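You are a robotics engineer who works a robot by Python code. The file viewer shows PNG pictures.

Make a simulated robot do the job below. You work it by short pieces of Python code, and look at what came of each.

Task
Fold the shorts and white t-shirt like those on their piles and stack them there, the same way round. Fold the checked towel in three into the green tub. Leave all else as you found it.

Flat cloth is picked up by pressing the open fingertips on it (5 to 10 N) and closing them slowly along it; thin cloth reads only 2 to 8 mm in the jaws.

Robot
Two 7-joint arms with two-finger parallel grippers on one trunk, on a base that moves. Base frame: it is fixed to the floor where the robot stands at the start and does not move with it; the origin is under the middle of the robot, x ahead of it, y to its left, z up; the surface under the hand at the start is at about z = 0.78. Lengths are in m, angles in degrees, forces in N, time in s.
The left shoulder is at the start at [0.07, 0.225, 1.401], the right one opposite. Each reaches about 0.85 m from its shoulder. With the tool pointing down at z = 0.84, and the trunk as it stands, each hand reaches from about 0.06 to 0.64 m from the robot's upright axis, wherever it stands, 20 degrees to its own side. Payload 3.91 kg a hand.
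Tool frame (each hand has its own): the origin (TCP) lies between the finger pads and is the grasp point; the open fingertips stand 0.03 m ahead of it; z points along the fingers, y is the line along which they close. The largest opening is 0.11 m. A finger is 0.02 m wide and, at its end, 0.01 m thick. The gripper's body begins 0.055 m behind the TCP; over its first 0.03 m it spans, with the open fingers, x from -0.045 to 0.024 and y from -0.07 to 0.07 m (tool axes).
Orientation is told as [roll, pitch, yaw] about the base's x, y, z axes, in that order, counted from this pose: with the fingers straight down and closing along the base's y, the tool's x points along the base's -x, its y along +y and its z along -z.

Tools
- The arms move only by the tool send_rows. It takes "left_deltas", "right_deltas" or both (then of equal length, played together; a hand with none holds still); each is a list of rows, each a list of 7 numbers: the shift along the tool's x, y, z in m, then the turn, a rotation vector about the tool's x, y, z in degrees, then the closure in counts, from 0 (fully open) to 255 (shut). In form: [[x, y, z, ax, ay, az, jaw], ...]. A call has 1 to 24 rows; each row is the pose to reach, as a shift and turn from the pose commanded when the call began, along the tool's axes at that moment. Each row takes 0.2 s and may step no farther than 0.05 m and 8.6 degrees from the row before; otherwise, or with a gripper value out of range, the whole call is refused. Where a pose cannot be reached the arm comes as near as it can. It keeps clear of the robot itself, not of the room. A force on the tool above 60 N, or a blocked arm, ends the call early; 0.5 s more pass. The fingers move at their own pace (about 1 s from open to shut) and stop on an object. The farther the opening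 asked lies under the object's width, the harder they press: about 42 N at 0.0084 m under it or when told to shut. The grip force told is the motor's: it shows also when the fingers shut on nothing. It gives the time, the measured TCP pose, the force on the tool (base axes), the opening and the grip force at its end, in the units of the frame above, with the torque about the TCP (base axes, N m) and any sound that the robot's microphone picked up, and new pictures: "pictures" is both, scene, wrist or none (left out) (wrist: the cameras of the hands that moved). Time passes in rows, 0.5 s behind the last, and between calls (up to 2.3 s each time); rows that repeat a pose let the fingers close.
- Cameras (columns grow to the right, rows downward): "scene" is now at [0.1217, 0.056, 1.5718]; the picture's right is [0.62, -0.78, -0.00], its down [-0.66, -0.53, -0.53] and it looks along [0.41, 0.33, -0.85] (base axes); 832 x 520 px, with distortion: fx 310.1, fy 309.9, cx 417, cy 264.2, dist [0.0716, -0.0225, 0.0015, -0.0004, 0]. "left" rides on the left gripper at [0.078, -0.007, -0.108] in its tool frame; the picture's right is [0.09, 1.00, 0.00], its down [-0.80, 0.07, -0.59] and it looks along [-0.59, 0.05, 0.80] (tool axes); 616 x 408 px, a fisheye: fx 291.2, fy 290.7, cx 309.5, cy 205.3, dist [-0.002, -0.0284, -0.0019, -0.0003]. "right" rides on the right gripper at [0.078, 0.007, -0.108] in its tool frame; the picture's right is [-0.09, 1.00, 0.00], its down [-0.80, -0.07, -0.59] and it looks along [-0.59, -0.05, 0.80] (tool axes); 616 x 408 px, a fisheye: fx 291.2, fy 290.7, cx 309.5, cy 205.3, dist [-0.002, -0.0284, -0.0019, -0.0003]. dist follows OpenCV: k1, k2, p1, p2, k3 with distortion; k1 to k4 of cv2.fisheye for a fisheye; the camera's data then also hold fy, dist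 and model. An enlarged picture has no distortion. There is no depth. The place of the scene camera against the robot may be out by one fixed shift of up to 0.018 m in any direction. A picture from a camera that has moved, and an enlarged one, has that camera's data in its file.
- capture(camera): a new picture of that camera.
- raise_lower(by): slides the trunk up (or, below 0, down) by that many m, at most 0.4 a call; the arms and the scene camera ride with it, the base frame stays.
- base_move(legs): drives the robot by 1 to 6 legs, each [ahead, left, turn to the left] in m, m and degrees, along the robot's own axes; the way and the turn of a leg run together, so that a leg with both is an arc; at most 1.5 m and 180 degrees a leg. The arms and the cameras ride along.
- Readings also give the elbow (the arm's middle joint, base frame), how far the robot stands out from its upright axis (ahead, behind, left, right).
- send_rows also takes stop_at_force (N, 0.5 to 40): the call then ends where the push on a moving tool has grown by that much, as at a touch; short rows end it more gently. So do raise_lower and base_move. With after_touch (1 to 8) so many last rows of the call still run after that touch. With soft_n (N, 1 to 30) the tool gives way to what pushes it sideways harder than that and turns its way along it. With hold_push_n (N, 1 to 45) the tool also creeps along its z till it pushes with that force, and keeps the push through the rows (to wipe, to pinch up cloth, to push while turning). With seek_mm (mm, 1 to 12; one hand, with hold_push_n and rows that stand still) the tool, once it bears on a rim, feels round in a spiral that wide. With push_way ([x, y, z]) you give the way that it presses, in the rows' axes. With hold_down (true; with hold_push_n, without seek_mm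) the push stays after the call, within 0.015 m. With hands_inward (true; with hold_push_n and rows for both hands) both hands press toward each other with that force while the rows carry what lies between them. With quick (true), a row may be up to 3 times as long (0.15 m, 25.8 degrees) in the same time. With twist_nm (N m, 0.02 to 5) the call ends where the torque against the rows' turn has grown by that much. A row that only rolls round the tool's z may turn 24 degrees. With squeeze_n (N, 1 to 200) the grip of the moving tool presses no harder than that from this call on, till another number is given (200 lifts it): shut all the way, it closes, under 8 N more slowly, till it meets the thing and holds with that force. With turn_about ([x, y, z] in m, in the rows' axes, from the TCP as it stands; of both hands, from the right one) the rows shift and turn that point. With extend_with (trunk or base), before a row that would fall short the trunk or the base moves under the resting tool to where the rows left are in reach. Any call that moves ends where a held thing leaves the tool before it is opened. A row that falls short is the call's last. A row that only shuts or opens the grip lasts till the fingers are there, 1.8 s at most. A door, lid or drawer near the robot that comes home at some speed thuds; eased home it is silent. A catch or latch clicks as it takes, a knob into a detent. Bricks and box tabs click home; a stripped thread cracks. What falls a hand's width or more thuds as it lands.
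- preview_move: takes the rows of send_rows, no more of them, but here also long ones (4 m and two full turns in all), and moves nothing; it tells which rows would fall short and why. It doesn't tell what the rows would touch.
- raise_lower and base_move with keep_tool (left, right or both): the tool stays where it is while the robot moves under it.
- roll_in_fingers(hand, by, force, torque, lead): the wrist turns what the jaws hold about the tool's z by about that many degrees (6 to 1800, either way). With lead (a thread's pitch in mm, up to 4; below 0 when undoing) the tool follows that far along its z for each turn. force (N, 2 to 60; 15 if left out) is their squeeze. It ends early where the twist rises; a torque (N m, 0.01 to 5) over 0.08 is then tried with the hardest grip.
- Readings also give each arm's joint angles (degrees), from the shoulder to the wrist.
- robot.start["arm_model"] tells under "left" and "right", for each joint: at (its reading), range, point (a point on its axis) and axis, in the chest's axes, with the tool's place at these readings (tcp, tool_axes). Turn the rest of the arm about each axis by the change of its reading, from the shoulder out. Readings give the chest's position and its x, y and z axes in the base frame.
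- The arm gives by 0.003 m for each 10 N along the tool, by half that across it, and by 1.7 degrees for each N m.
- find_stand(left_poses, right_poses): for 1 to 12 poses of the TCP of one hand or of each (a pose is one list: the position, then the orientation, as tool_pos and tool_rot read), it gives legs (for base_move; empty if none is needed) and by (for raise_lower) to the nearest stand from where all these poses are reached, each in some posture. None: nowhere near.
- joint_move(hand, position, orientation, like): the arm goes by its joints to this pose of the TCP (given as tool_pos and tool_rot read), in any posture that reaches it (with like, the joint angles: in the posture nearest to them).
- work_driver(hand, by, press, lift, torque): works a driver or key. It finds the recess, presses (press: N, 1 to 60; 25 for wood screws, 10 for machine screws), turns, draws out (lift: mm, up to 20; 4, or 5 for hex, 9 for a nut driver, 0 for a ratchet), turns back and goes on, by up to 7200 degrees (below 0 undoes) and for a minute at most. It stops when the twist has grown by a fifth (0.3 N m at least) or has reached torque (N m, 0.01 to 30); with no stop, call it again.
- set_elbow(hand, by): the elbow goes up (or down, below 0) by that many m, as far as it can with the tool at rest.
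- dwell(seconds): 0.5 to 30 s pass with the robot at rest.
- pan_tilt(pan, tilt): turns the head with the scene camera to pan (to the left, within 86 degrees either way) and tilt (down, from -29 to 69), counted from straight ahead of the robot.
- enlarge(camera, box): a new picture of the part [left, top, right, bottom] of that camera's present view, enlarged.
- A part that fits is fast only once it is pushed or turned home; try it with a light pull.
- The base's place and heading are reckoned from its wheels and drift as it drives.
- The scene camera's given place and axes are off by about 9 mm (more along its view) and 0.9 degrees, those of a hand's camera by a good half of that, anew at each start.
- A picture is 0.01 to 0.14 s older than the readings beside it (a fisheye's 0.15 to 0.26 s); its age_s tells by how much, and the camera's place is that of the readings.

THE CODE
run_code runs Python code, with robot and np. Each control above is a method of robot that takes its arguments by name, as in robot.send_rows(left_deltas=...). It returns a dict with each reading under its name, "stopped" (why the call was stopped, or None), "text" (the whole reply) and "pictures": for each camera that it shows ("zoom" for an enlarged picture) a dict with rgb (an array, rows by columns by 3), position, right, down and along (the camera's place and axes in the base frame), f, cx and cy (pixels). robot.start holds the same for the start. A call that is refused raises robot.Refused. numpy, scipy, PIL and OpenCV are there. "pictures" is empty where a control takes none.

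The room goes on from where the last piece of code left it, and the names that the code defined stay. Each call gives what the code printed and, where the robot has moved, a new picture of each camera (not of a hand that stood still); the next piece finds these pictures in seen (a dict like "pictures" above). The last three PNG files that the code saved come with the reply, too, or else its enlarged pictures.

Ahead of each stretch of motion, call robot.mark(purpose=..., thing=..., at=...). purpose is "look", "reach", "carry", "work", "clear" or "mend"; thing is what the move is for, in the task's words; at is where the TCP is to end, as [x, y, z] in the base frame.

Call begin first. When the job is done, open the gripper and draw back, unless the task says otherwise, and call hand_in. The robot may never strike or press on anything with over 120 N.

Request:
begin()

```text
The code runs in /workdir/runs/start0.
t: 0.0
left_tool_pos: [0.4019, 0.4959, 0.9679]
left_tool_rot: [-0.1, 0.1, -0.1]
left_contact_force: [0.0, 0.0, 0.0]
left_moment: [0.0, 0.0, 0.0]
left_grip_width: 0.11
left_grip_force: 0.0
left_joint angles: [7.0, 6.1, 38.3, 92.2, 2.4, -101.4, -41.1]
left_elbow: [0.122, 0.269, 1.109]
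right_tool_pos: [0.4709, 0.0121, 1.0248]
right_tool_rot: [0.0, 0.0, 0.0]
right_contact_force: [0.0, 0.0, 0.0]
right_moment: [0.0, 0.0, 0.0]
right_grip_width: 0.11
right_grip_force: 0.1
right_joint angles: [17.3, -7.2, -33.5, 89.7, 11.8, -108.2, 22.8]
right_elbow: [0.174, -0.176, 1.124]
trunk travel left (down, up): [-0.896, 0.044]
robot x, y, heading: [0.0009, -0.0007, 0.1]
stands out: [0.52, 0.26, 0.57, 0.28]
chest position: [0.0045, 0.0023, 1.4013]
chest axes: [[1.0, 0.0, -0.0032], [0.0, 1.0, -0.0017], [0.0032, 0.0017, 1.0]]
head pan, tilt: [38.7, 57.9]
at 0 s; pictures: scene, right, left
```

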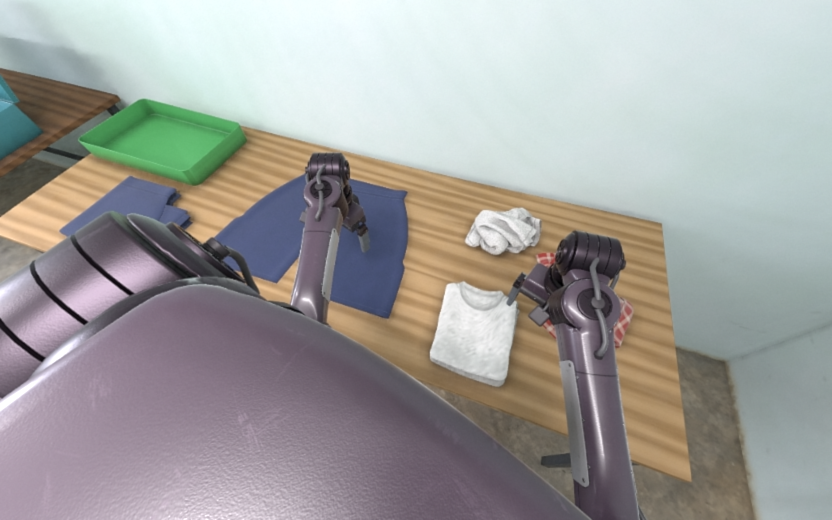

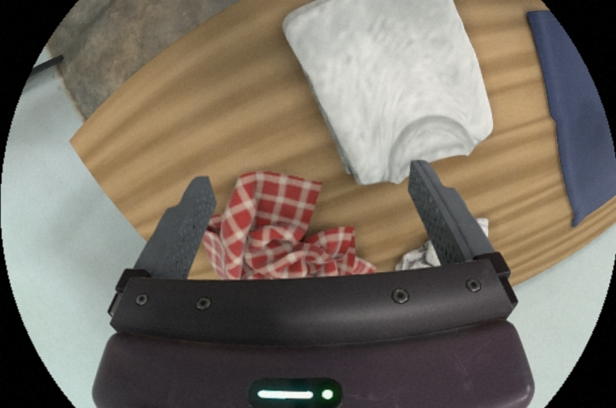

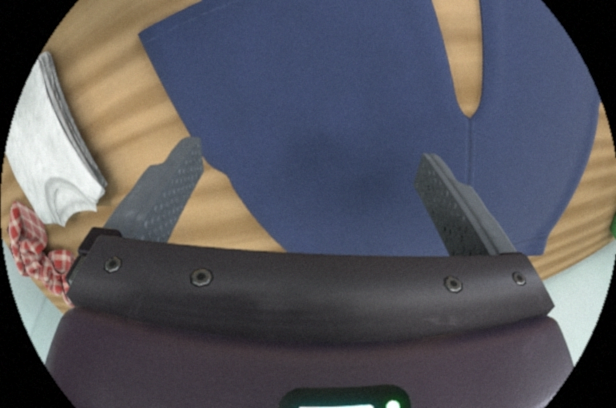

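```python
import json
from PIL import Image
print(robot.start.keys())
print({k:(v if k!='pictures' and k!='text' else None) for k,v in robot.start.items()})
for k,v in robot.start['pictures'].items():
    print(k,{a:(b if a!='rgb' else b.shape) for a,b in v.items()})
r=robot.enlarge(camera='scene',box=[40,140,240,265])
Image.fromarray(r['pictures']['zoom']['rgb']).save('z1.png')
r=robot.enlarge(camera='scene',box=[410,190,650,400])
Image.fromarray(r['pictures']['zoom']['rgb']).save('z2.png')
r=robot.enlarge(camera='scene',box=[190,140,450,330])
Image.fromarray(r['pictures']['zoom']['rgb']).save('z3.png')
print({a:(b if a!='rgb' else b.shape) for a,b in r['pictures']['zoom'].items()})
```

```text
dict_keys(['stopped', 'text', 't', 'left_tool_pos', 'left_tool_rot', 'left_contact_force', 'left_moment', 'left_grip_width', 'left_grip_force', 'left_joint angles', 'left_elbow', 'right_tool_pos', 'right_tool_rot', 'right_contact_force', 'right_moment', 'right_grip_width', 'right_grip_force', 'right_joint angles', 'right_elbow', 'trunk travel left (down, up)', 'robot x, y, heading', 'stands out', 'chest position', 'chest axes', 'head pan, tilt', 'pictures', 'arm_model'])
{'stopped': None, 'text': None, 't': 0.0, 'left_tool_pos': [0.4019, 0.4959, 0.9679], 'left_tool_rot': [-0.1, 0.1, -0.1], 'left_contact_force': [0.0, 0.0, 0.0], 'left_moment': [0.0, 0.0, 0.0], 'left_grip_width': 0.11, 'left_grip_force': 0.0, 'left_joint angles': [7.0, 6.1, 38.3, 92.2, 2.4, -101.4, -41.1], 'left_elbow': [0.122, 0.269, 1.109], 'right_tool_pos': [0.4709, 0.0121, 1.0248], 'right_tool_rot': [0.0, 0.0, 0.0], 'right_contact_force': [0.0, 0.0, 0.0], 'right_moment': [0.0, 0.0, 0.0], 'right_grip_width': 0.11, 'right_grip_force': 0.1, 'right_joint angles': [17.3, -7.2, -33.5, 89.7, 11.8, -108.2, 22.8], 'right_elbow':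 [0.174, -0.176, 1.124], 'trunk travel left (down, up)': [-0.896, 0.044], 'robot x, y, heading': [0.0009, -0.0007, 0.1], 'stands out': [0.52, 0.26, 0.57, 0.28], 'chest position': [0.0045, 0.0023, 1.4013], 'chest axes': [[1.0, 0.0, -0.0032], [0.0, 1.0, -0.0017], [0.0032, 0.0017, 1.0]], 'head pan, tilt': [38.7, 57.9], 'pictures': None, 'arm_model': {'left': {'at': [6.98, 6.09, 38.29, 92.17, 2.36, -101.35, -41.09], 'range': [[-66.0, 170.0], [-23.0, 147.0], [-147.0, 147.0], [2.0, 144.0], [-84.0, 84.0], [-115.0, 115.0], [-172.0, 172.0]], 'point': [[0.0655, 0.1527, 0.0007], [0.0655, 0.2227, 0.0008], [0.0767, 0.2323, -0.088], [0.1181, 0.2673, -0.2919], [0.3393, 0.4441, -0.2541], [0.3947, 0.4924, -0.2389], [0.395, 0.4925, -0.2939]], 'axis': [[0.0, -1.0, -0.0017], [0.9922, -0.0002, 0.1248], [-0.1241, -0.1077, 0.9864], [0.6252, -0.7804, -0.0065], [-0.1532, -0.1309, 0.9795], [0.6562, -0.7546, 0.0018], [-0.0047, -0.0017, 1.0]], 'slides': [False, False, False, False, False, False, False], 'tcp': [0.3956, 0.4927, -0.4289], 'tool_axes': [[-1.0, 0.0013, -0.0047], [0.0013, 1.0, 0.0017], [0.0047, 0.0017, -1.0]]}, 'right': {'at': [17.35, -7.23, -33.53, 89.65, 11.76, -108.23, 22.82], 'range': [[-66.0, 170.0], [-23.0, 147.0], [-147.0, 147.0], [2.0, 144.0], [-84.0, 84.0], [-115.0, 115.0], [-172.0, 172.0]], 'point': [[0.0655, -0.1573, 0.0001], [0.0655, -0.2273, 0.0], [0.0924, -0.2159, -0.0851], [0.1706, -0.1782, -0.2773], [0.3976, -0.0195, -0.2072], [0.4631, 0.0082, -0.1833], [0.4634, 0.0083, -0.2383]], 'axis': [[0.0, -1.0, -0.0017], [-0.9535, 0.0005, -0.3012], [0.2989, 0.1274, -0.9458], [0.5583, -0.8271, 0.065], [0.2941, 0.124, -0.9477], [0.3885, -0.9214, 0.0], [0.0062, 0.0026, -1.0]], 'slides': [False, False, False, False, False, False, False], 'tcp': [0.4643, 0.0087, -0.3733], 'tool_axes':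 [[-1.0, -0.0007, -0.0062], [-0.0007, 1.0, 0.0026], [0.0062, 0.0026, -1.0]]}}}
scene {'position': array([0.1217, 0.056 , 1.5718]), 'right': array([ 6.247e-01, -7.809e-01, -7.000e-04]), 'down': array([-0.6631, -0.53  , -0.5286]), 'along': array([ 0.4124,  0.3307, -0.8488]), 'f': 310.1, 'cx': 417.0, 'cy': 264.2, 'fy': 309.9, 'dist': array([ 0.0716, -0.0225,  0.0015, -0.0004,  0.    ]), 'model': 'radial', 'age_s': 0.042, 'rgb': (520, 832, 3)}
right {'position': array([0.3922, 0.0186, 1.1321]), 'right': array([8.750e-02, 9.962e-01, 4.000e-04]), 'down': array([ 0.8019, -0.0707,  0.5933]), 'along': array([ 0.591 , -0.0515, -0.805 ]), 'f': 291.2, 'cx': 309.5, 'cy': 205.3, 'fy': 290.7, 'dist': array([-0.002 , -0.0284, -0.0019, -0.0003]), 'model': 'fisheye', 'age_s': 0.177, 'rgb': (408, 616, 3)}
left {'position': array([0.3251, 0.4887, 1.0774]), 'right': array([-8.660e-02,  9.962e-01, -2.000e-04]), 'down': array([0.8028, 0.07  , 0.5921]), 'along': array([ 0.5899,  0.0511, -0.8059]), 'f': 291.2, 'cx': 309.5, 'cy': 205.3, 'fy': 290.7, 'dist': array([-0.002 , -0.0284, -0.0019, -0.0003]), 'model': 'fisheye', 'age_s': 0.22, 'rgb': (408, 616, 3)}
{'position': array([0.1217, 0.056 , 1.5718]), 'right': array([ 6.247e-01, -7.809e-01, -7.000e-04]), 'down': array([-0.6631, -0.53  , -0.5286]), 'along': array([ 0.4124,  0.3307, -0.8488]), 'f': 852.1, 'cx': 672.9, 'cy': 338.2, 'age_s': 0.042, 'rgb': (518, 832, 3)}
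at 0 s; pictures: z1.png, z2.png, z3.png
```

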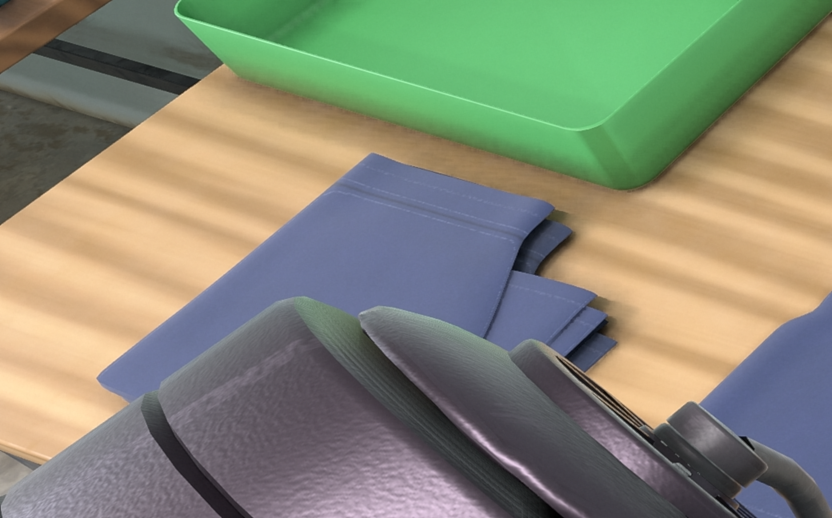

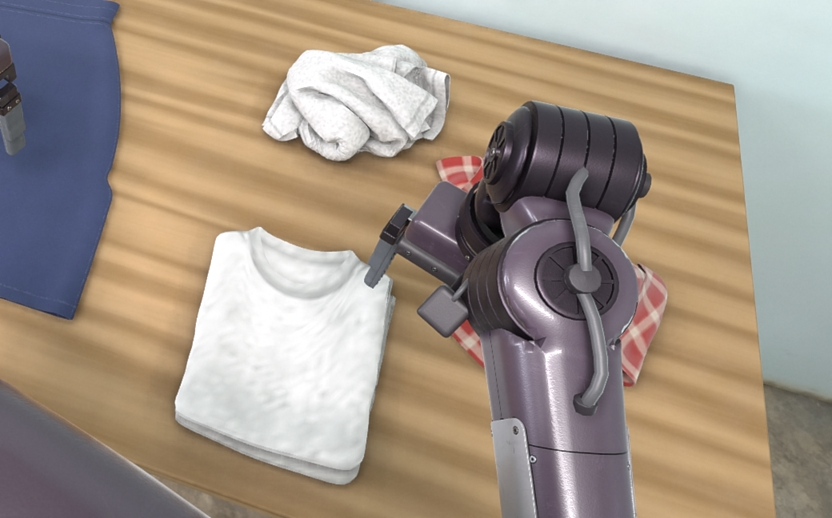

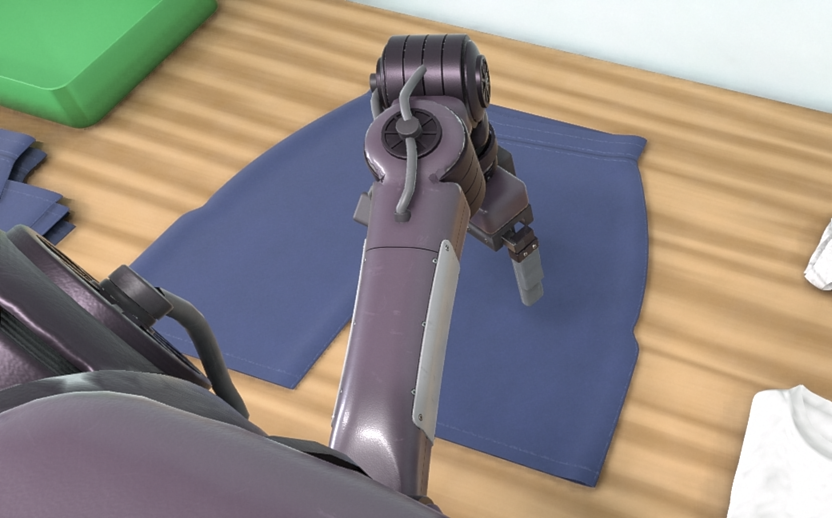

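```python
import cv2
from scipy.spatial.transform import Rotation as Rot
from PIL import ImageDraw
TZ=0.78
def proj(c,P):
    P=np.asarray(P,float); d=P-c['position']
    x=d@c['right']; y=d@c['down']; z=d@c['along']
    fy=c.get('fy',c['f']); m=c.get('model')
    if m=='fisheye':
        r=np.hypot(x,y); th=np.arctan2(r,z); k=c['dist']
        td=th*(1+k[0]*th**2+k[1]*th**4+k[2]*th**6+k[3]*th**8)
        s=td/np.maximum(r,1e-9); u=x*s; v=y*s; ok=th<1.25
    else:
        zz=np.maximum(z,1e-6); u=x/zz; v=y/zz; ok=z>0.01
        if m=='radial':
            k=c['dist']; r2=u*u+v*v; ok=ok&(r2<2.9)
            f=1+k[0]*r2+k[1]*r2**2+k[4]*r2**3
            u,v=u*f+2*k[2]*u*v+k[3]*(r2+2*u*u), v*f+k[2]*(r2+2*v*v)+2*k[3]*u*v
    return np.stack([u*c['f']+c['cx'],v*fy+c['cy']],-1),ok
def ray(c,uv):
    uv=np.atleast_2d(np.asarray(uv,float)); fy=c.get('fy',c['f']); m=c.get('model')
    K=np.array([[c['f'],0,c['cx']],[0,fy,c['cy']],[0,0,1]])
    if m=='fisheye':
        n=cv2.fisheye.undistortPoints(uv[:,None,:],K,np.array(c['dist']))[:,0]
    elif m=='radial':
        n=cv2.undistortPointsIter(uv[:,None,:],K,np.array(c['dist']),None,None,(3,100,1e-9))[:,0]
    else:
        n=np.stack([(uv[:,0]-c['cx'])/c['f'],(uv[:,1]-c['cy'])/fy],-1)
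    d=n[:,:1]*c['right']+n[:,1:]*c['down']+c['along']
    return d/np.linalg.norm(d,axis=1,keepdims=True)
def onz(c,uv,z=None):
    z=TZ if z is None else z
    d=ray(c,uv); t=(z-c['position'][2])/d[:,2]
    return c['position']+d*t[:,None]
def top(c,x0,x1,y0,y1,z=None,s=1000,grid=0.05,fn=None,pts=None):
    z=TZ if z is None else z
    W=int((y1-y0)*s); H=int((x1-x0)*s)
    Y,X=np.meshgrid(y1-(np.arange(W)+.5)/s, x1-(np.arange(H)+.5)/s)
    uv,ok=proj(c,np.stack([X,Y,np.full_like(X,z)],-1))
    im=cv2.remap(c['rgb'],uv[...,0].astype('f4'),uv[...,1].astype('f4'),cv2.INTER_CUBIC)
    im[~ok]=0
    I=Image.fromarray(im)
    if grid:
        D=ImageDraw.Draw(I,'RGBA')
        for i in range(int(np.ceil(x0/grid)),int(x1/grid)+1):
            v=(x1-i*grid)*s; D.line([0,v,W,v],fill=(0,0,0,70 if i%2==0 else 30)); 
            if i%2==0:D.text((2,v),'%.2f'%(i*grid),fill=(255,0,0,255))
        for i in range(int(np.ceil(y0/grid)),int(y1/grid)+1):
            u=(y1-i*grid)*s; D.line([u,0,u,H],fill=(0,0,0,70 if i%2==0 else 30)); 
            if i%2==0:D.text((u+1,2),'%.2f'%(i*grid),fill=(255,0,0,255))
    if pts is not None:
        D=ImageDraw.Draw(I,'RGBA')
        for p in pts:
            u=(y1-p[1])*s; v=(x1-p[0])*s; D.ellipse([u-3,v-3,u+3,v+3],fill=(255,255,0,255),outline=(0,0,0,255))
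    if fn: I.save(fn)
    return I
S0=robot.start['pictures']
top(S0['scene'],0.0,1.0,-0.5,1.7,s=700,fn='t1.png')
top(S0['left'],0.1,0.9,0.0,1.1,s=900,fn='t2.png')
top(S0['right'],0.1,0.9,-0.5,0.6,s=900,fn='t3.png')
```

```text
at 0 s; pictures: t1.png, t2.png, t3.png
```

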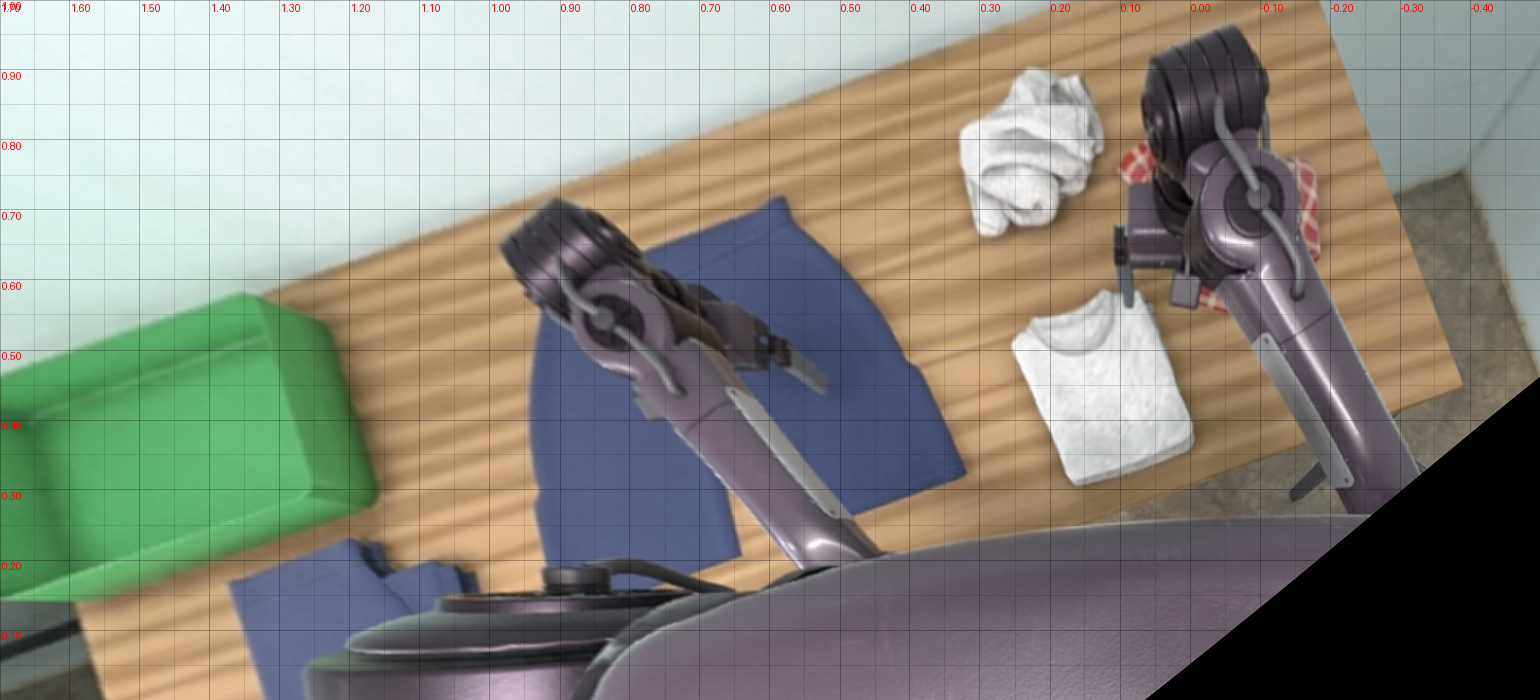

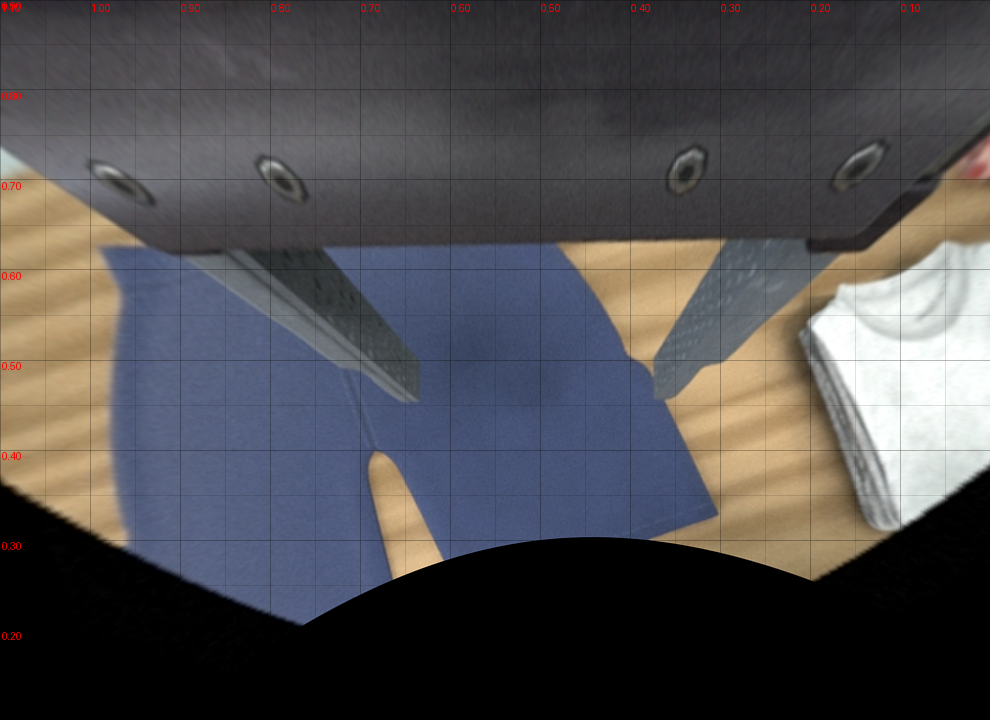

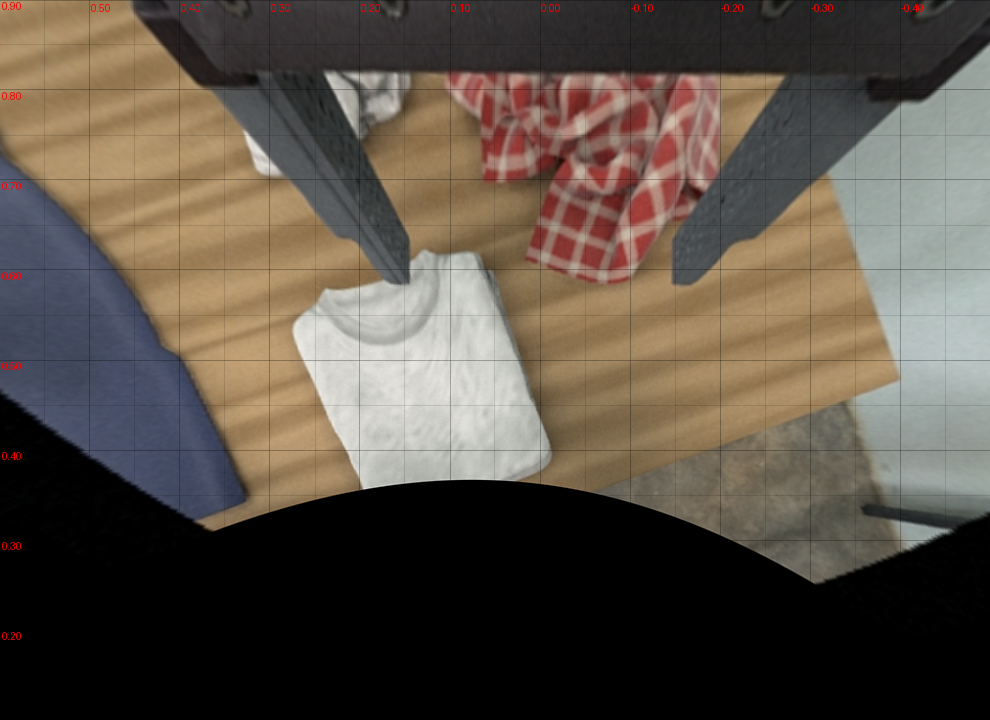

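```python
def zoom(cam,box,fn=None):
    r=robot.enlarge(camera=cam,box=[int(b) for b in box]); z=r['pictures']['zoom']
    if fn: Image.fromarray(z['rgb']).save(fn)
    return z
def tri(cs,uvs):
    A=np.zeros((3,3));b=np.zeros(3);ds=[]
    for c,uv in zip(cs,uvs):
        d=ray(c,uv)[0];M=np.eye(3)-np.outer(d,d);A+=M;b+=M@c['position'];ds.append((M,c['position']))
    p=np.linalg.solve(A,b)
    return p,[round(float(np.linalg.norm(M@(p-o))),4) for M,o in ds]
sc=S0['scene']
P=onz(sc,[(692,481),(662,223),(0,235),(50,251),(0,217),(88,154),(250,128),(480,404)])
print(P.round(3))
d=P[3]-P[0]; print(np.degrees(np.arctan2(-d[0],d[1])))
d=P[6]-P[1]; print(np.degrees(np.arctan2(-d[0],d[1])))
d=P[1]-P[0]; print(np.degrees(np.arctan2(d[1],d[0])))
print(tri([sc,S0['left'],S0['right']],[(389,318),(139,34),(527,12)]))
print(tri([sc,S0['right']],[(692,481),(70,142)]))
print(tri([sc,S0['right']],[(408,192),(572,226)]))
zoom('left',[0,0,200,310],'z1.png')
zoom('right',[260,0,520,200],'z2.png')
zoom('scene',[420,270,540,395],'z3.png');
```

```text
[[ 0.451 -0.391  0.78 ]
 [ 1.111 -0.144  0.78 ]
 [-0.196  1.414  0.78 ]
 [-0.128  1.234  0.78 ]
 [-0.171  1.495  0.78 ]
 [ 0.131  1.593  0.78 ]
 [ 0.592  1.287  0.78 ]
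 [ 0.3    0.012  0.78 ]]
19.602785662431522
19.940741810570422
20.527520168532295
(array([0.33222695, 0.31410337, 0.79093873]), [0.0097, 0.0045, 0.013])
(array([ 0.4728639 , -0.40811371,  0.7622883 ]), [0.0136, 0.0136])
(array([0.71382172, 0.55577771, 0.81156127]), [0.0148, 0.0148])
at 0 s; pictures: z1.png, z2.png, z3.png
```

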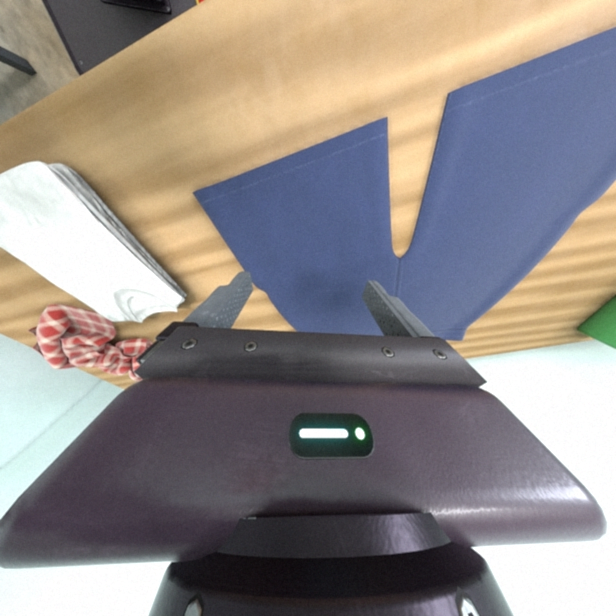

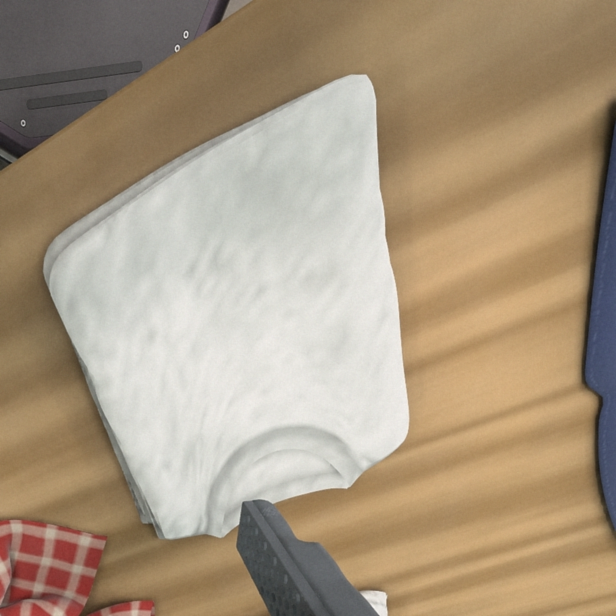

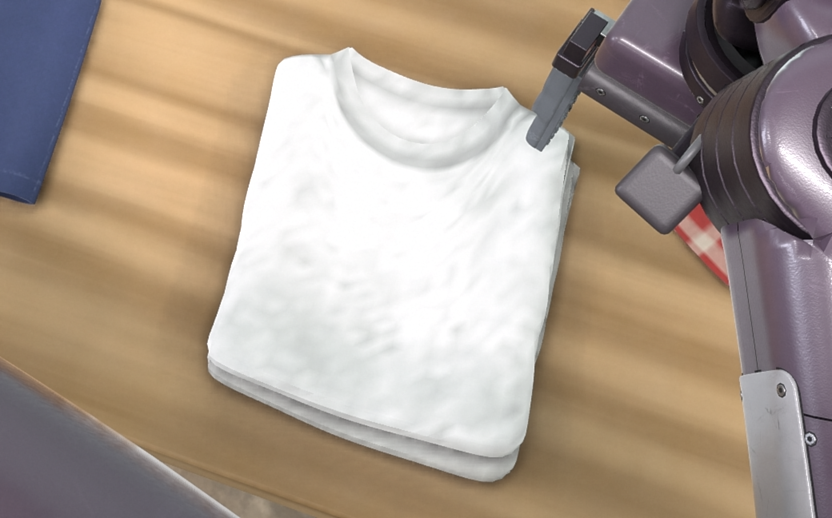

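```python
zl=zoom('left',[100,0,520,200],'z1.png')
zr=zoom('right',[100,0,520,120],'z2.png')
for z in (zl,zr): print({a:(b if a!='rgb' else b.shape) for a,b in z.items()})
top(zl,-0.1,0.8,0.0,1.4,s=900,fn='t2.png');
```

```text
{'position': array([0.3251, 0.4887, 1.0774]), 'right': array([-8.660e-02,  9.962e-01, -2.000e-04]), 'down': array([0.8028, 0.07  , 0.5921]), 'along': array([ 0.5899,  0.0511, -0.8059]), 'f': 246.5, 'cx': 306.4, 'cy': 461.2, 'age_s': 0.22, 'rgb': (616, 616, 3)}
{'position': array([0.3922, 0.0186, 1.1321]), 'right': array([8.750e-02, 9.962e-01, 4.000e-04]), 'down': array([ 0.8019, -0.0707,  0.5933]), 'along': array([ 0.591 , -0.0515, -0.805 ]), 'f': 246.5, 'cx': 306.4, 'cy': 496.2, 'age_s': 0.177, 'rgb': (616, 616, 3)}
at 0 s; pictures: z1.png, z2.png, t2.png
```

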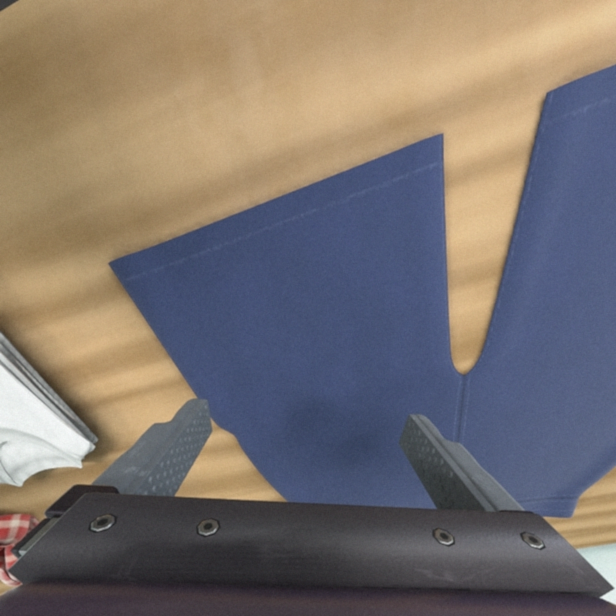

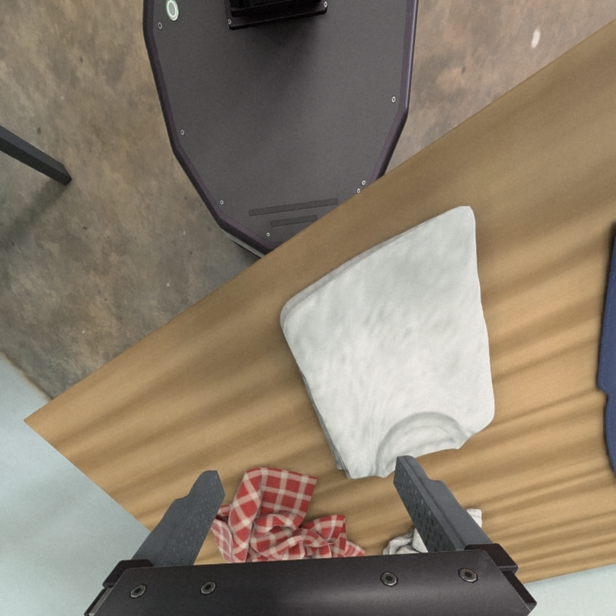

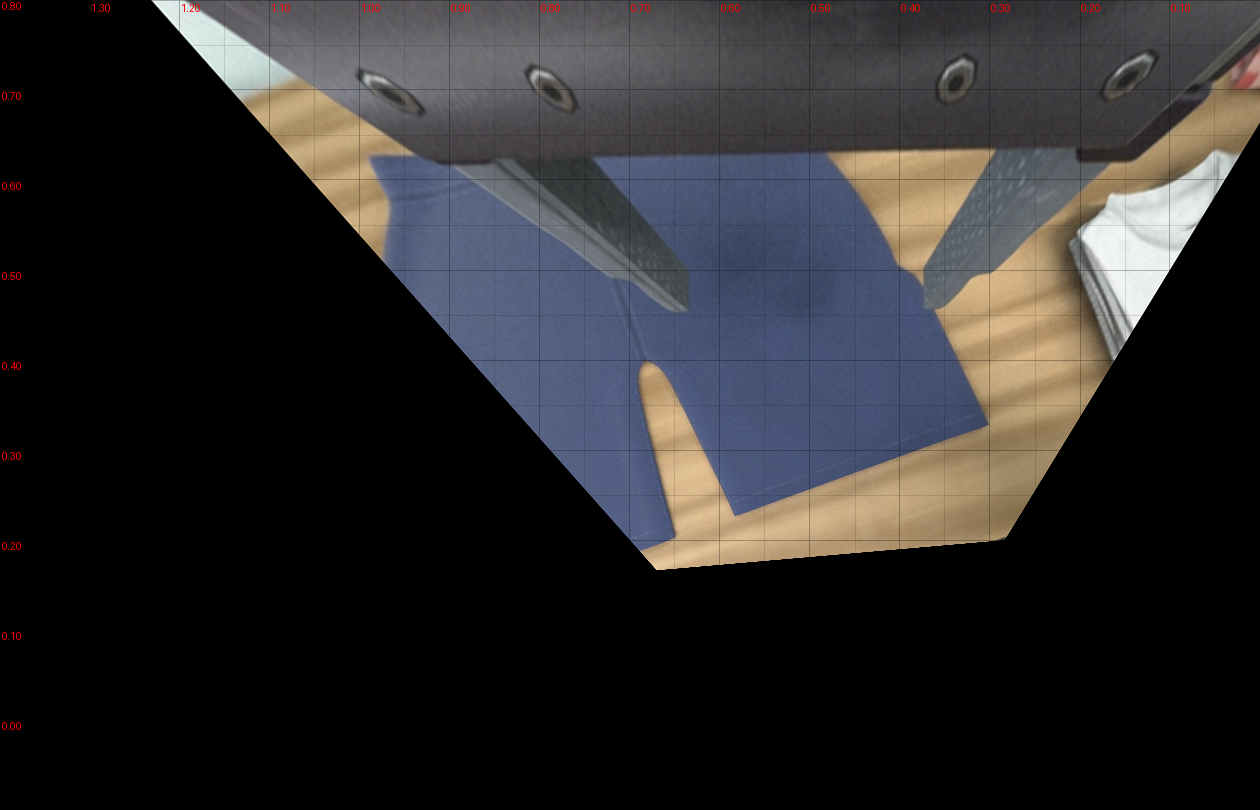

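```python
for z in (0.1,0.2,0.3):
    print(z, onz(zr,[(146,30),(172,150),(218,228),(265,255),(385,172),(410,100),(416,0),(232,28),(325,12)],z).round(3)[:,:2].tolist())
print(onz(zr,[(68,181)],0), onz(sc,[(543,460)],0))
for b in ([0,0,616,408],[200,0,420,10]):
    try:
        z=zoom('right',b,'z%d.png'%(1 if b[0]==0 else 2)); print({a:(b if a!='rgb' else b.shape) for a,b in z.items()})
    except Exception as e: print(e)
zoom('scene',[0,40,260,200],'z3.png');
```

```text
0.1 [[-0.134, -0.285], [0.025, -0.293], [0.17, -0.217], [0.237, -0.093], [0.108, 0.252], [0.004, 0.301], [-0.116, 0.294], [-0.12, -0.098], [-0.12, 0.104]]
0.2 [[-0.083, -0.255], [0.061, -0.263], [0.191, -0.195], [0.252, -0.082], [0.136, 0.23], [0.042, 0.273], [-0.067, 0.267], [-0.07, -0.087], [-0.07, 0.095]]
0.3 [[-0.032, -0.226], [0.096, -0.233], [0.213, -0.172], [0.267, -0.071], [0.163, 0.207], [0.079, 0.246], [-0.017, 0.241], [-0.021, -0.075], [-0.021, 0.087]]
[[ 0.01652069 -0.65062498  0.        ]] [[ 0.46126971 -0.34681719  0.        ]]
{'position': array([0.3922, 0.0186, 1.1321]), 'right': array([8.750e-02, 9.962e-01, 4.000e-04]), 'down': array([ 0.8019, -0.0707,  0.5933]), 'along': array([ 0.591 , -0.0515, -0.805 ]), 'f': 143.6, 'cx': 307.8, 'cy': 307.8, 'age_s': 0.177, 'rgb': (616, 616, 3)}
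{'position': array([0.3922, 0.0186, 1.1321]), 'right': array([8.750e-02, 9.962e-01, 4.000e-04]), 'down': array([ 0.8019, -0.0707,  0.5933]), 'along': array([ 0.591 , -0.0515, -0.805 ]), 'f': 618.7, 'cx': 306.2, 'cy': 844.4, 'age_s': 0.177, 'rgb': (616, 616, 3)}
at 0 s; pictures: z1.png, z2.png, z3.png
```

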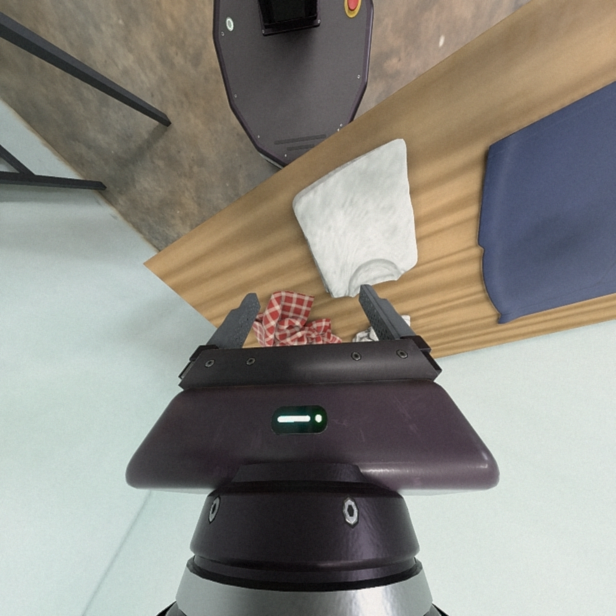

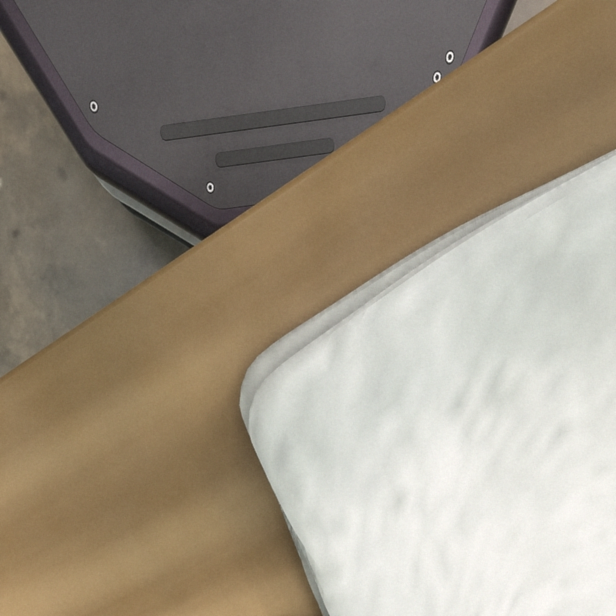

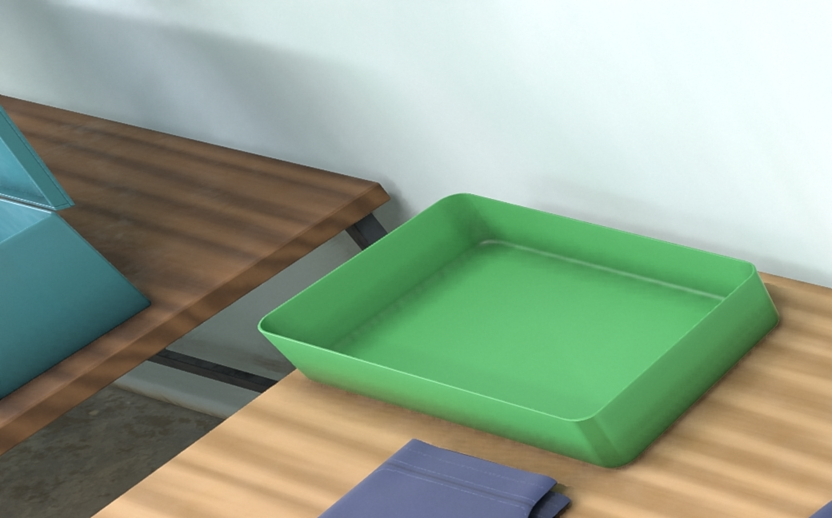

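```python
TH=np.radians(19.7)
def RT(): return np.array([[np.cos(TH),-np.sin(TH),0],[np.sin(TH),np.cos(TH),0],[0,0,1]])
def T2B(p): return np.asarray(p,float)@RT().T
def B2T(p): return np.asarray(p,float)@RT()
def camT(c):
    d=dict(c)
    for k in ('position','right','down','along'): d[k]=B2T(c[k])
    return d
def topT(c,*a,**k): return top(camT(c),*a,**k)
def onT(c,uv,z=None): return B2T(onz(c,uv,z))
zp=zoom('scene',[50,160,210,260],'z1.png')
topT(zp,0.3,0.75,0.8,1.35,z=0.80,s=2000,fn='t1.png')
topT(sc,0.25,1.05,-0.55,1.5,z=0.785,s=750,fn='t2.png');
```

```text
at 0 s; pictures: z1.png, t1.png, t2.png
```

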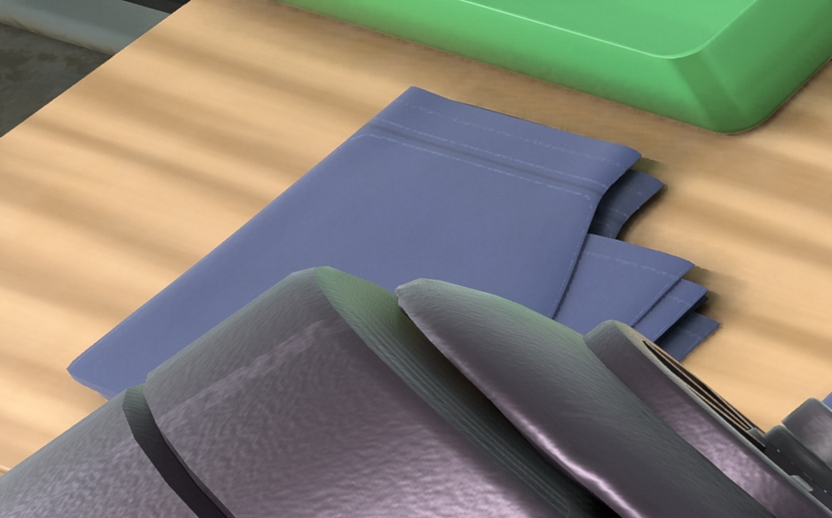

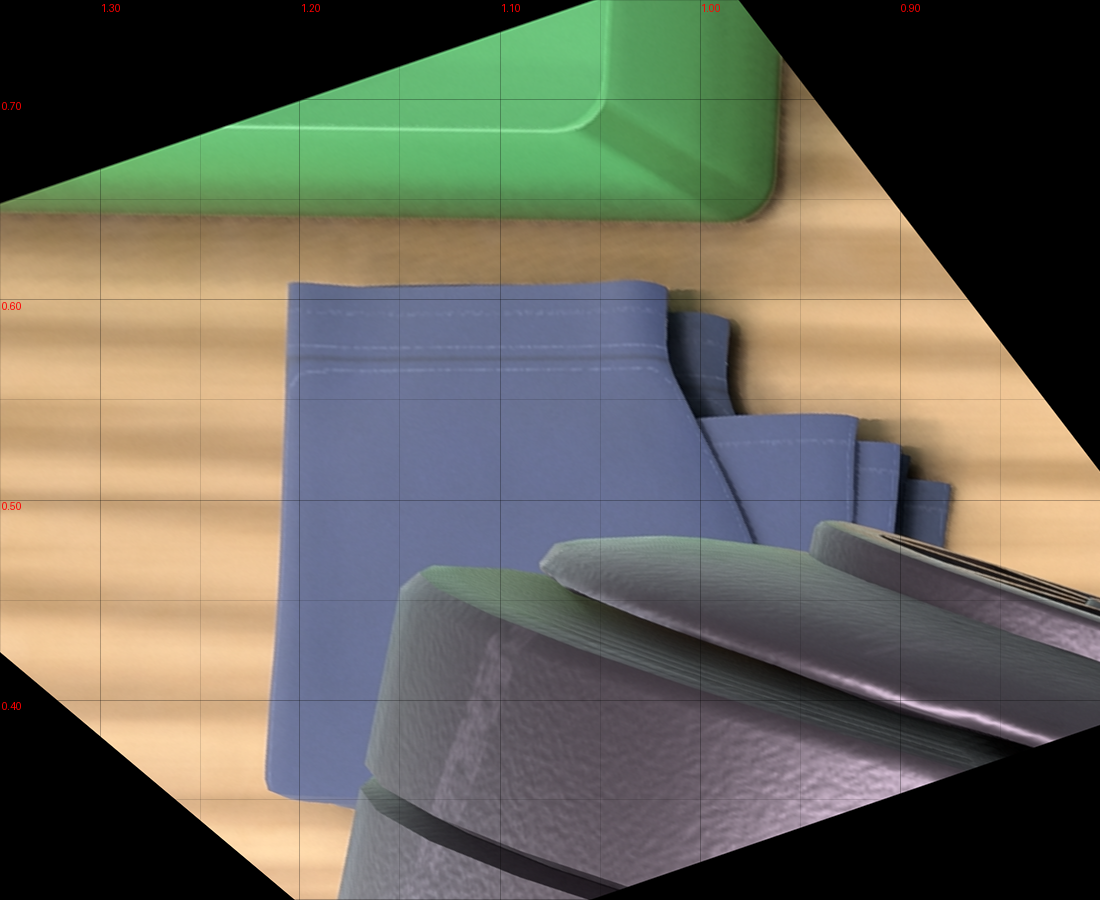

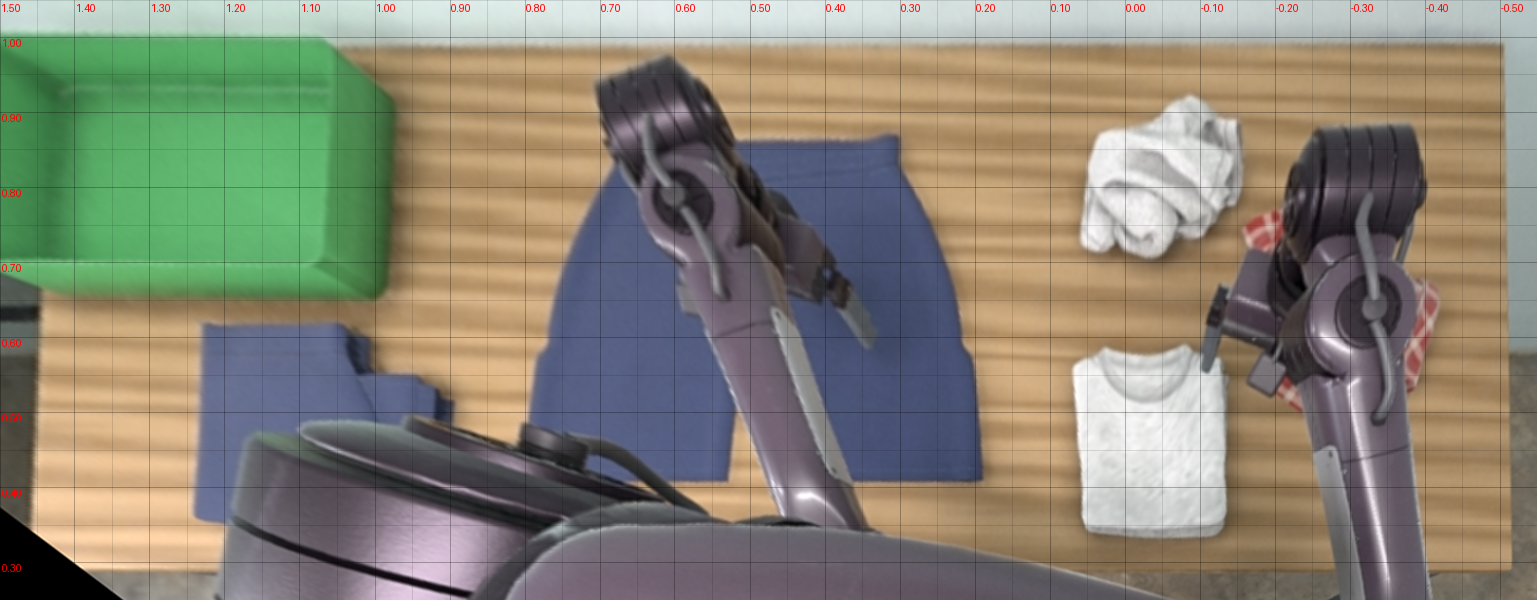

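```python
from scipy.optimize import least_squares
AM=robot.start['arm_model']
R0=np.diag([-1.,1,-1])
def rpy2R(rpy): return Rot.from_euler('xyz',rpy,degrees=True).as_matrix()@R0
def R2rpy(R): return Rot.from_matrix(R@R0.T).as_euler('xyz',degrees=True)
def rod(a,t):
    K=np.array([[0,-a[2],a[1]],[a[2],0,-a[0]],[-a[1],a[0],0]]);return np.eye(3)+np.sin(t)*K+(1-np.cos(t))*K@K
for h in AM:
    m=AM[h]; m['ax']=[np.array(a)/np.linalg.norm(a) for a in m['axis']]; m['pt']=np.array(m['point'])
    U,_,Vt=np.linalg.svd(np.array(m['tool_axes']).T); m['R']=U@Vt
def fk(h,q):
    m=AM[h];R=np.eye(3);t=np.zeros(3);pts=[];axs=[]
    for i in range(7):
        pts.append(R@m['pt'][i]+t);axs.append(R@m['ax'][i])
        Ri=rod(m['ax'][i],np.radians(q[i]-m['at'][i]));ti=m['pt'][i]-Ri@m['pt'][i]
        t=R@ti+t;R=R@Ri
    return R@np.array(m['tcp'])+t,R@m['R'],np.array(pts),np.array(axs)
def ik(h,p,R,q0=None,it=60):
    m=AM[h];rg=np.array(m['range']);q=np.array(m['at'] if q0 is None else q0,float)
    mid=np.array([20,10 if h=='left' else -10*-1,0,80,0,-70,0.])
    for k in range(it):
        pp,RR,pts,axs=fk(h,q)
        e=np.r_[p-pp,0.3*Rot.from_matrix(R@RR.T).as_rotvec()]
        if np.linalg.norm(e)<5e-4:break
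        J=np.r_[np.cross(axs,pp-pts).T,0.3*axs.T]
        w=np.ones(7)
        for _ in range(2):
            Jw=J*w
            dq=w*(Jw.T@np.linalg.solve(Jw@Jw.T+4e-4*np.eye(6),e))
            w=np.where(((q<=rg[:,0]+3.01)&(dq<0))|((q>=rg[:,1]-3.01)&(dq>0)),0,w)
        dq=np.degrees(dq);dq*=min(1,20/max(abs(dq).max(),1e-9))
        q=np.clip(q+dq,rg[:,0]+3,rg[:,1]-3)
    return q,np.linalg.norm(e),pts
for h in AM:
    print(h,fk(h,AM[h]['at'])[0], rpy2R(robot.start[h+'_tool_rot']).round(3).tolist())
    print(fk(h,[0,0,0,0,0,0,0])[2].round(3).tolist(),fk(h,[0,0,0,0,0,0,0])[0].round(3),fk(h,[0,0,0,0,0,0,0])[1].round(2).tolist())
    print(fk(h,[0,0,0,0,0,0,0])[3].round(2).tolist())
import inspect
print([a for a in dir(robot) if not a.startswith('_')])
```

```text
left [ 0.3956  0.4927 -0.4289] [[-1.0, 0.002, -0.002], [0.002, 1.0, -0.002], [0.002, -0.002, -1.0]]
[[0.066, 0.153, 0.001], [0.065, 0.223, 0.001], [0.066, 0.223, -0.089], [0.086, 0.223, -0.299], [0.067, 0.224, -0.584], [0.068, 0.224, -0.659], [0.068, 0.224, -0.714]] [ 0.068  0.224 -0.849] [[-1.0, -0.0, 0.0], [-0.0, 1.0, 0.0], [-0.0, 0.0, -1.0]]
[[0.0, -1.0, -0.0], [1.0, 0.0, 0.0], [-0.0, -0.0, 1.0], [0.0, -1.0, -0.0], [1.0, 0.0, 0.0], [0.0, -1.0, -0.0], [-0.0, -0.0, 1.0]]
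right [ 0.4643  0.0087 -0.3733] [[-1.0, 0.0, 0.0], [0.0, 1.0, 0.0], [0.0, 0.0, -1.0]]
[[0.066, -0.157, 0.0], [0.066, -0.227, -0.0], [0.066, -0.227, -0.09], [0.086, -0.227, -0.3], [0.067, -0.226, -0.585], [0.068, -0.226, -0.66], [0.068, -0.226, -0.715]] [ 0.068 -0.226 -0.85 ] [[-1.0, 0.0, 0.0], [0.0, 1.0, 0.0], [-0.0, 0.0, -1.0]]
[[0.0, -1.0, -0.0], [-1.0, -0.0, -0.0], [0.0, 0.0, -1.0], [-0.0, -1.0, -0.0], [-1.0, -0.0, -0.0], [0.0, -1.0, -0.0], [0.0, 0.0, -1.0]]
['Refused', 'start']
at 0 s; pictures: none, as the robot has not moved
```

```python
def Rz(a): return Rot.from_euler('z',a,degrees=True).as_matrix()
def ori(yaw=0,tilt=0,az=0):
    """tool orientation in table frame: yaw about vertical, then the fingers swung by tilt toward azimuth az (0 = far, 90 = left)"""
    a=np.radians(az); axis=np.array([np.sin(a),-np.cos(a),0])
    return rod(axis,np.radians(tilt))@Rz(yaw)@R0
def segd(a,b,c,d):
    s=np.linspace(0,1,12)[:,None];P=a+(b-a)*s;Q=c+(d-c)*s
    return np.linalg.norm(P[:,None]-Q[None],axis=2).min()
def solve(h,stand,p,R,q0=None):
    ua,va,ph,hz=stand;Q=Rz(ph);o=np.array([ua,va,hz])
    pc=Q.T@(np.array(p)-o);Rc=Q.T@R
    best=None
    seeds=[q0] if q0 is not None else []
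    s=1 if h=='left' else -1
    seeds+=[[20,20,0,80,0,-90,0],[40,40,-30*s,60,0,-80,0],[0,30,-20*s,110,0,-100,60],[0,30,-20*s,110,0,-100,-60]]
    for sd in seeds:
        q,e,pts=ik(h,pc,Rc,sd,40)
        if best is None or e<best[1]:best=(q,e,pts)
        if e<2e-3:break
    q,e,pts=best
    W=pts@Q.T+o
    return q,e,[W[1],W[3],W[5],np.array(p)]
def armd(A,B): return min(segd(A[i],A[i+1],B[j],B[j+1]) for i in range(3) for j in range(3))
def check(stand,L,Rr):
    ql,el,A=solve('left',stand,*L);qr,er,B=solve('right',stand,*Rr)
    return round(el,3),round(er,3),round(armd(A,B),2),round(min(A[1][2],B[1][2]),2)
o1=ori(-90,30,-90);o2=ori(-90,40,90)
far1=([0.835,0.69,0.805],o1);near1=([0.44,0.80,0.805],o1)
far2=([0.835,0.30,0.815],o2);near2=([0.44,0.19,0.815],o2)
import time;t0=time.time()
for name,Ls,Rs,phs in (('Lfar',(far1,far2),(near1,near2),(0,-20,-40)),('Rfar',(near1,near2),(far1,far2),(0,20,40))):
  for ph in phs:
    for hz in (1.2,1.3):
        out=[]
        for k in (0,1):
            ok=[]
            for va in np.arange(0.0,1.11,0.1):
                c=check((0.17,va,ph,hz),Ls[k],Rs[k])
                if c[0]<.003 and c[1]<.003: ok.append((round(float(va),1),float(c[2])))
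            out.append(ok)
        print(name,ph,hz,out)
print(time.time()-t0)
```

```text
Lfar 0 1.2 [[], [(0.0, 0.22)]]
Lfar 0 1.3 [[], []]
Lfar -20 1.2 [[], [(0.0, 0.2), (0.2, 0.27)]]
Lfar -20 1.3 [[(0.8, 0.19)], [(0.0, 0.25), (0.1, 0.28)]]
Lfar -40 1.2 [[], []]
Lfar -40 1.3 [[(0.8, 0.11), (0.9, 0.14)], [(0.1, 0.27)]]
Rfar 0 1.2 [[(0.9, 0.2), (1.0, 0.15), (1.1, 0.12)], []]
Rfar 0 1.3 [[], []]
Rfar 20 1.2 [[(0.7, 0.29), (0.8, 0.26), (0.9, 0.22), (1.0, 0.16)], []]
Rfar 20 1.3 [[(0.8, 0.27), (0.9, 0.22), (1.0, 0.17)], []]
Rfar 40 1.2 [[(0.7, 0.3), (0.8, 0.28)], []]
Rfar 40 1.3 [[(0.6, 0.33), (0.7, 0.3), (0.8, 0.26), (0.9, 0.21)], [(0.0, 0.23), (0.1, 0.19)]]
15.039807081222534
at 0 s; pictures: none, as the robot has not moved
```

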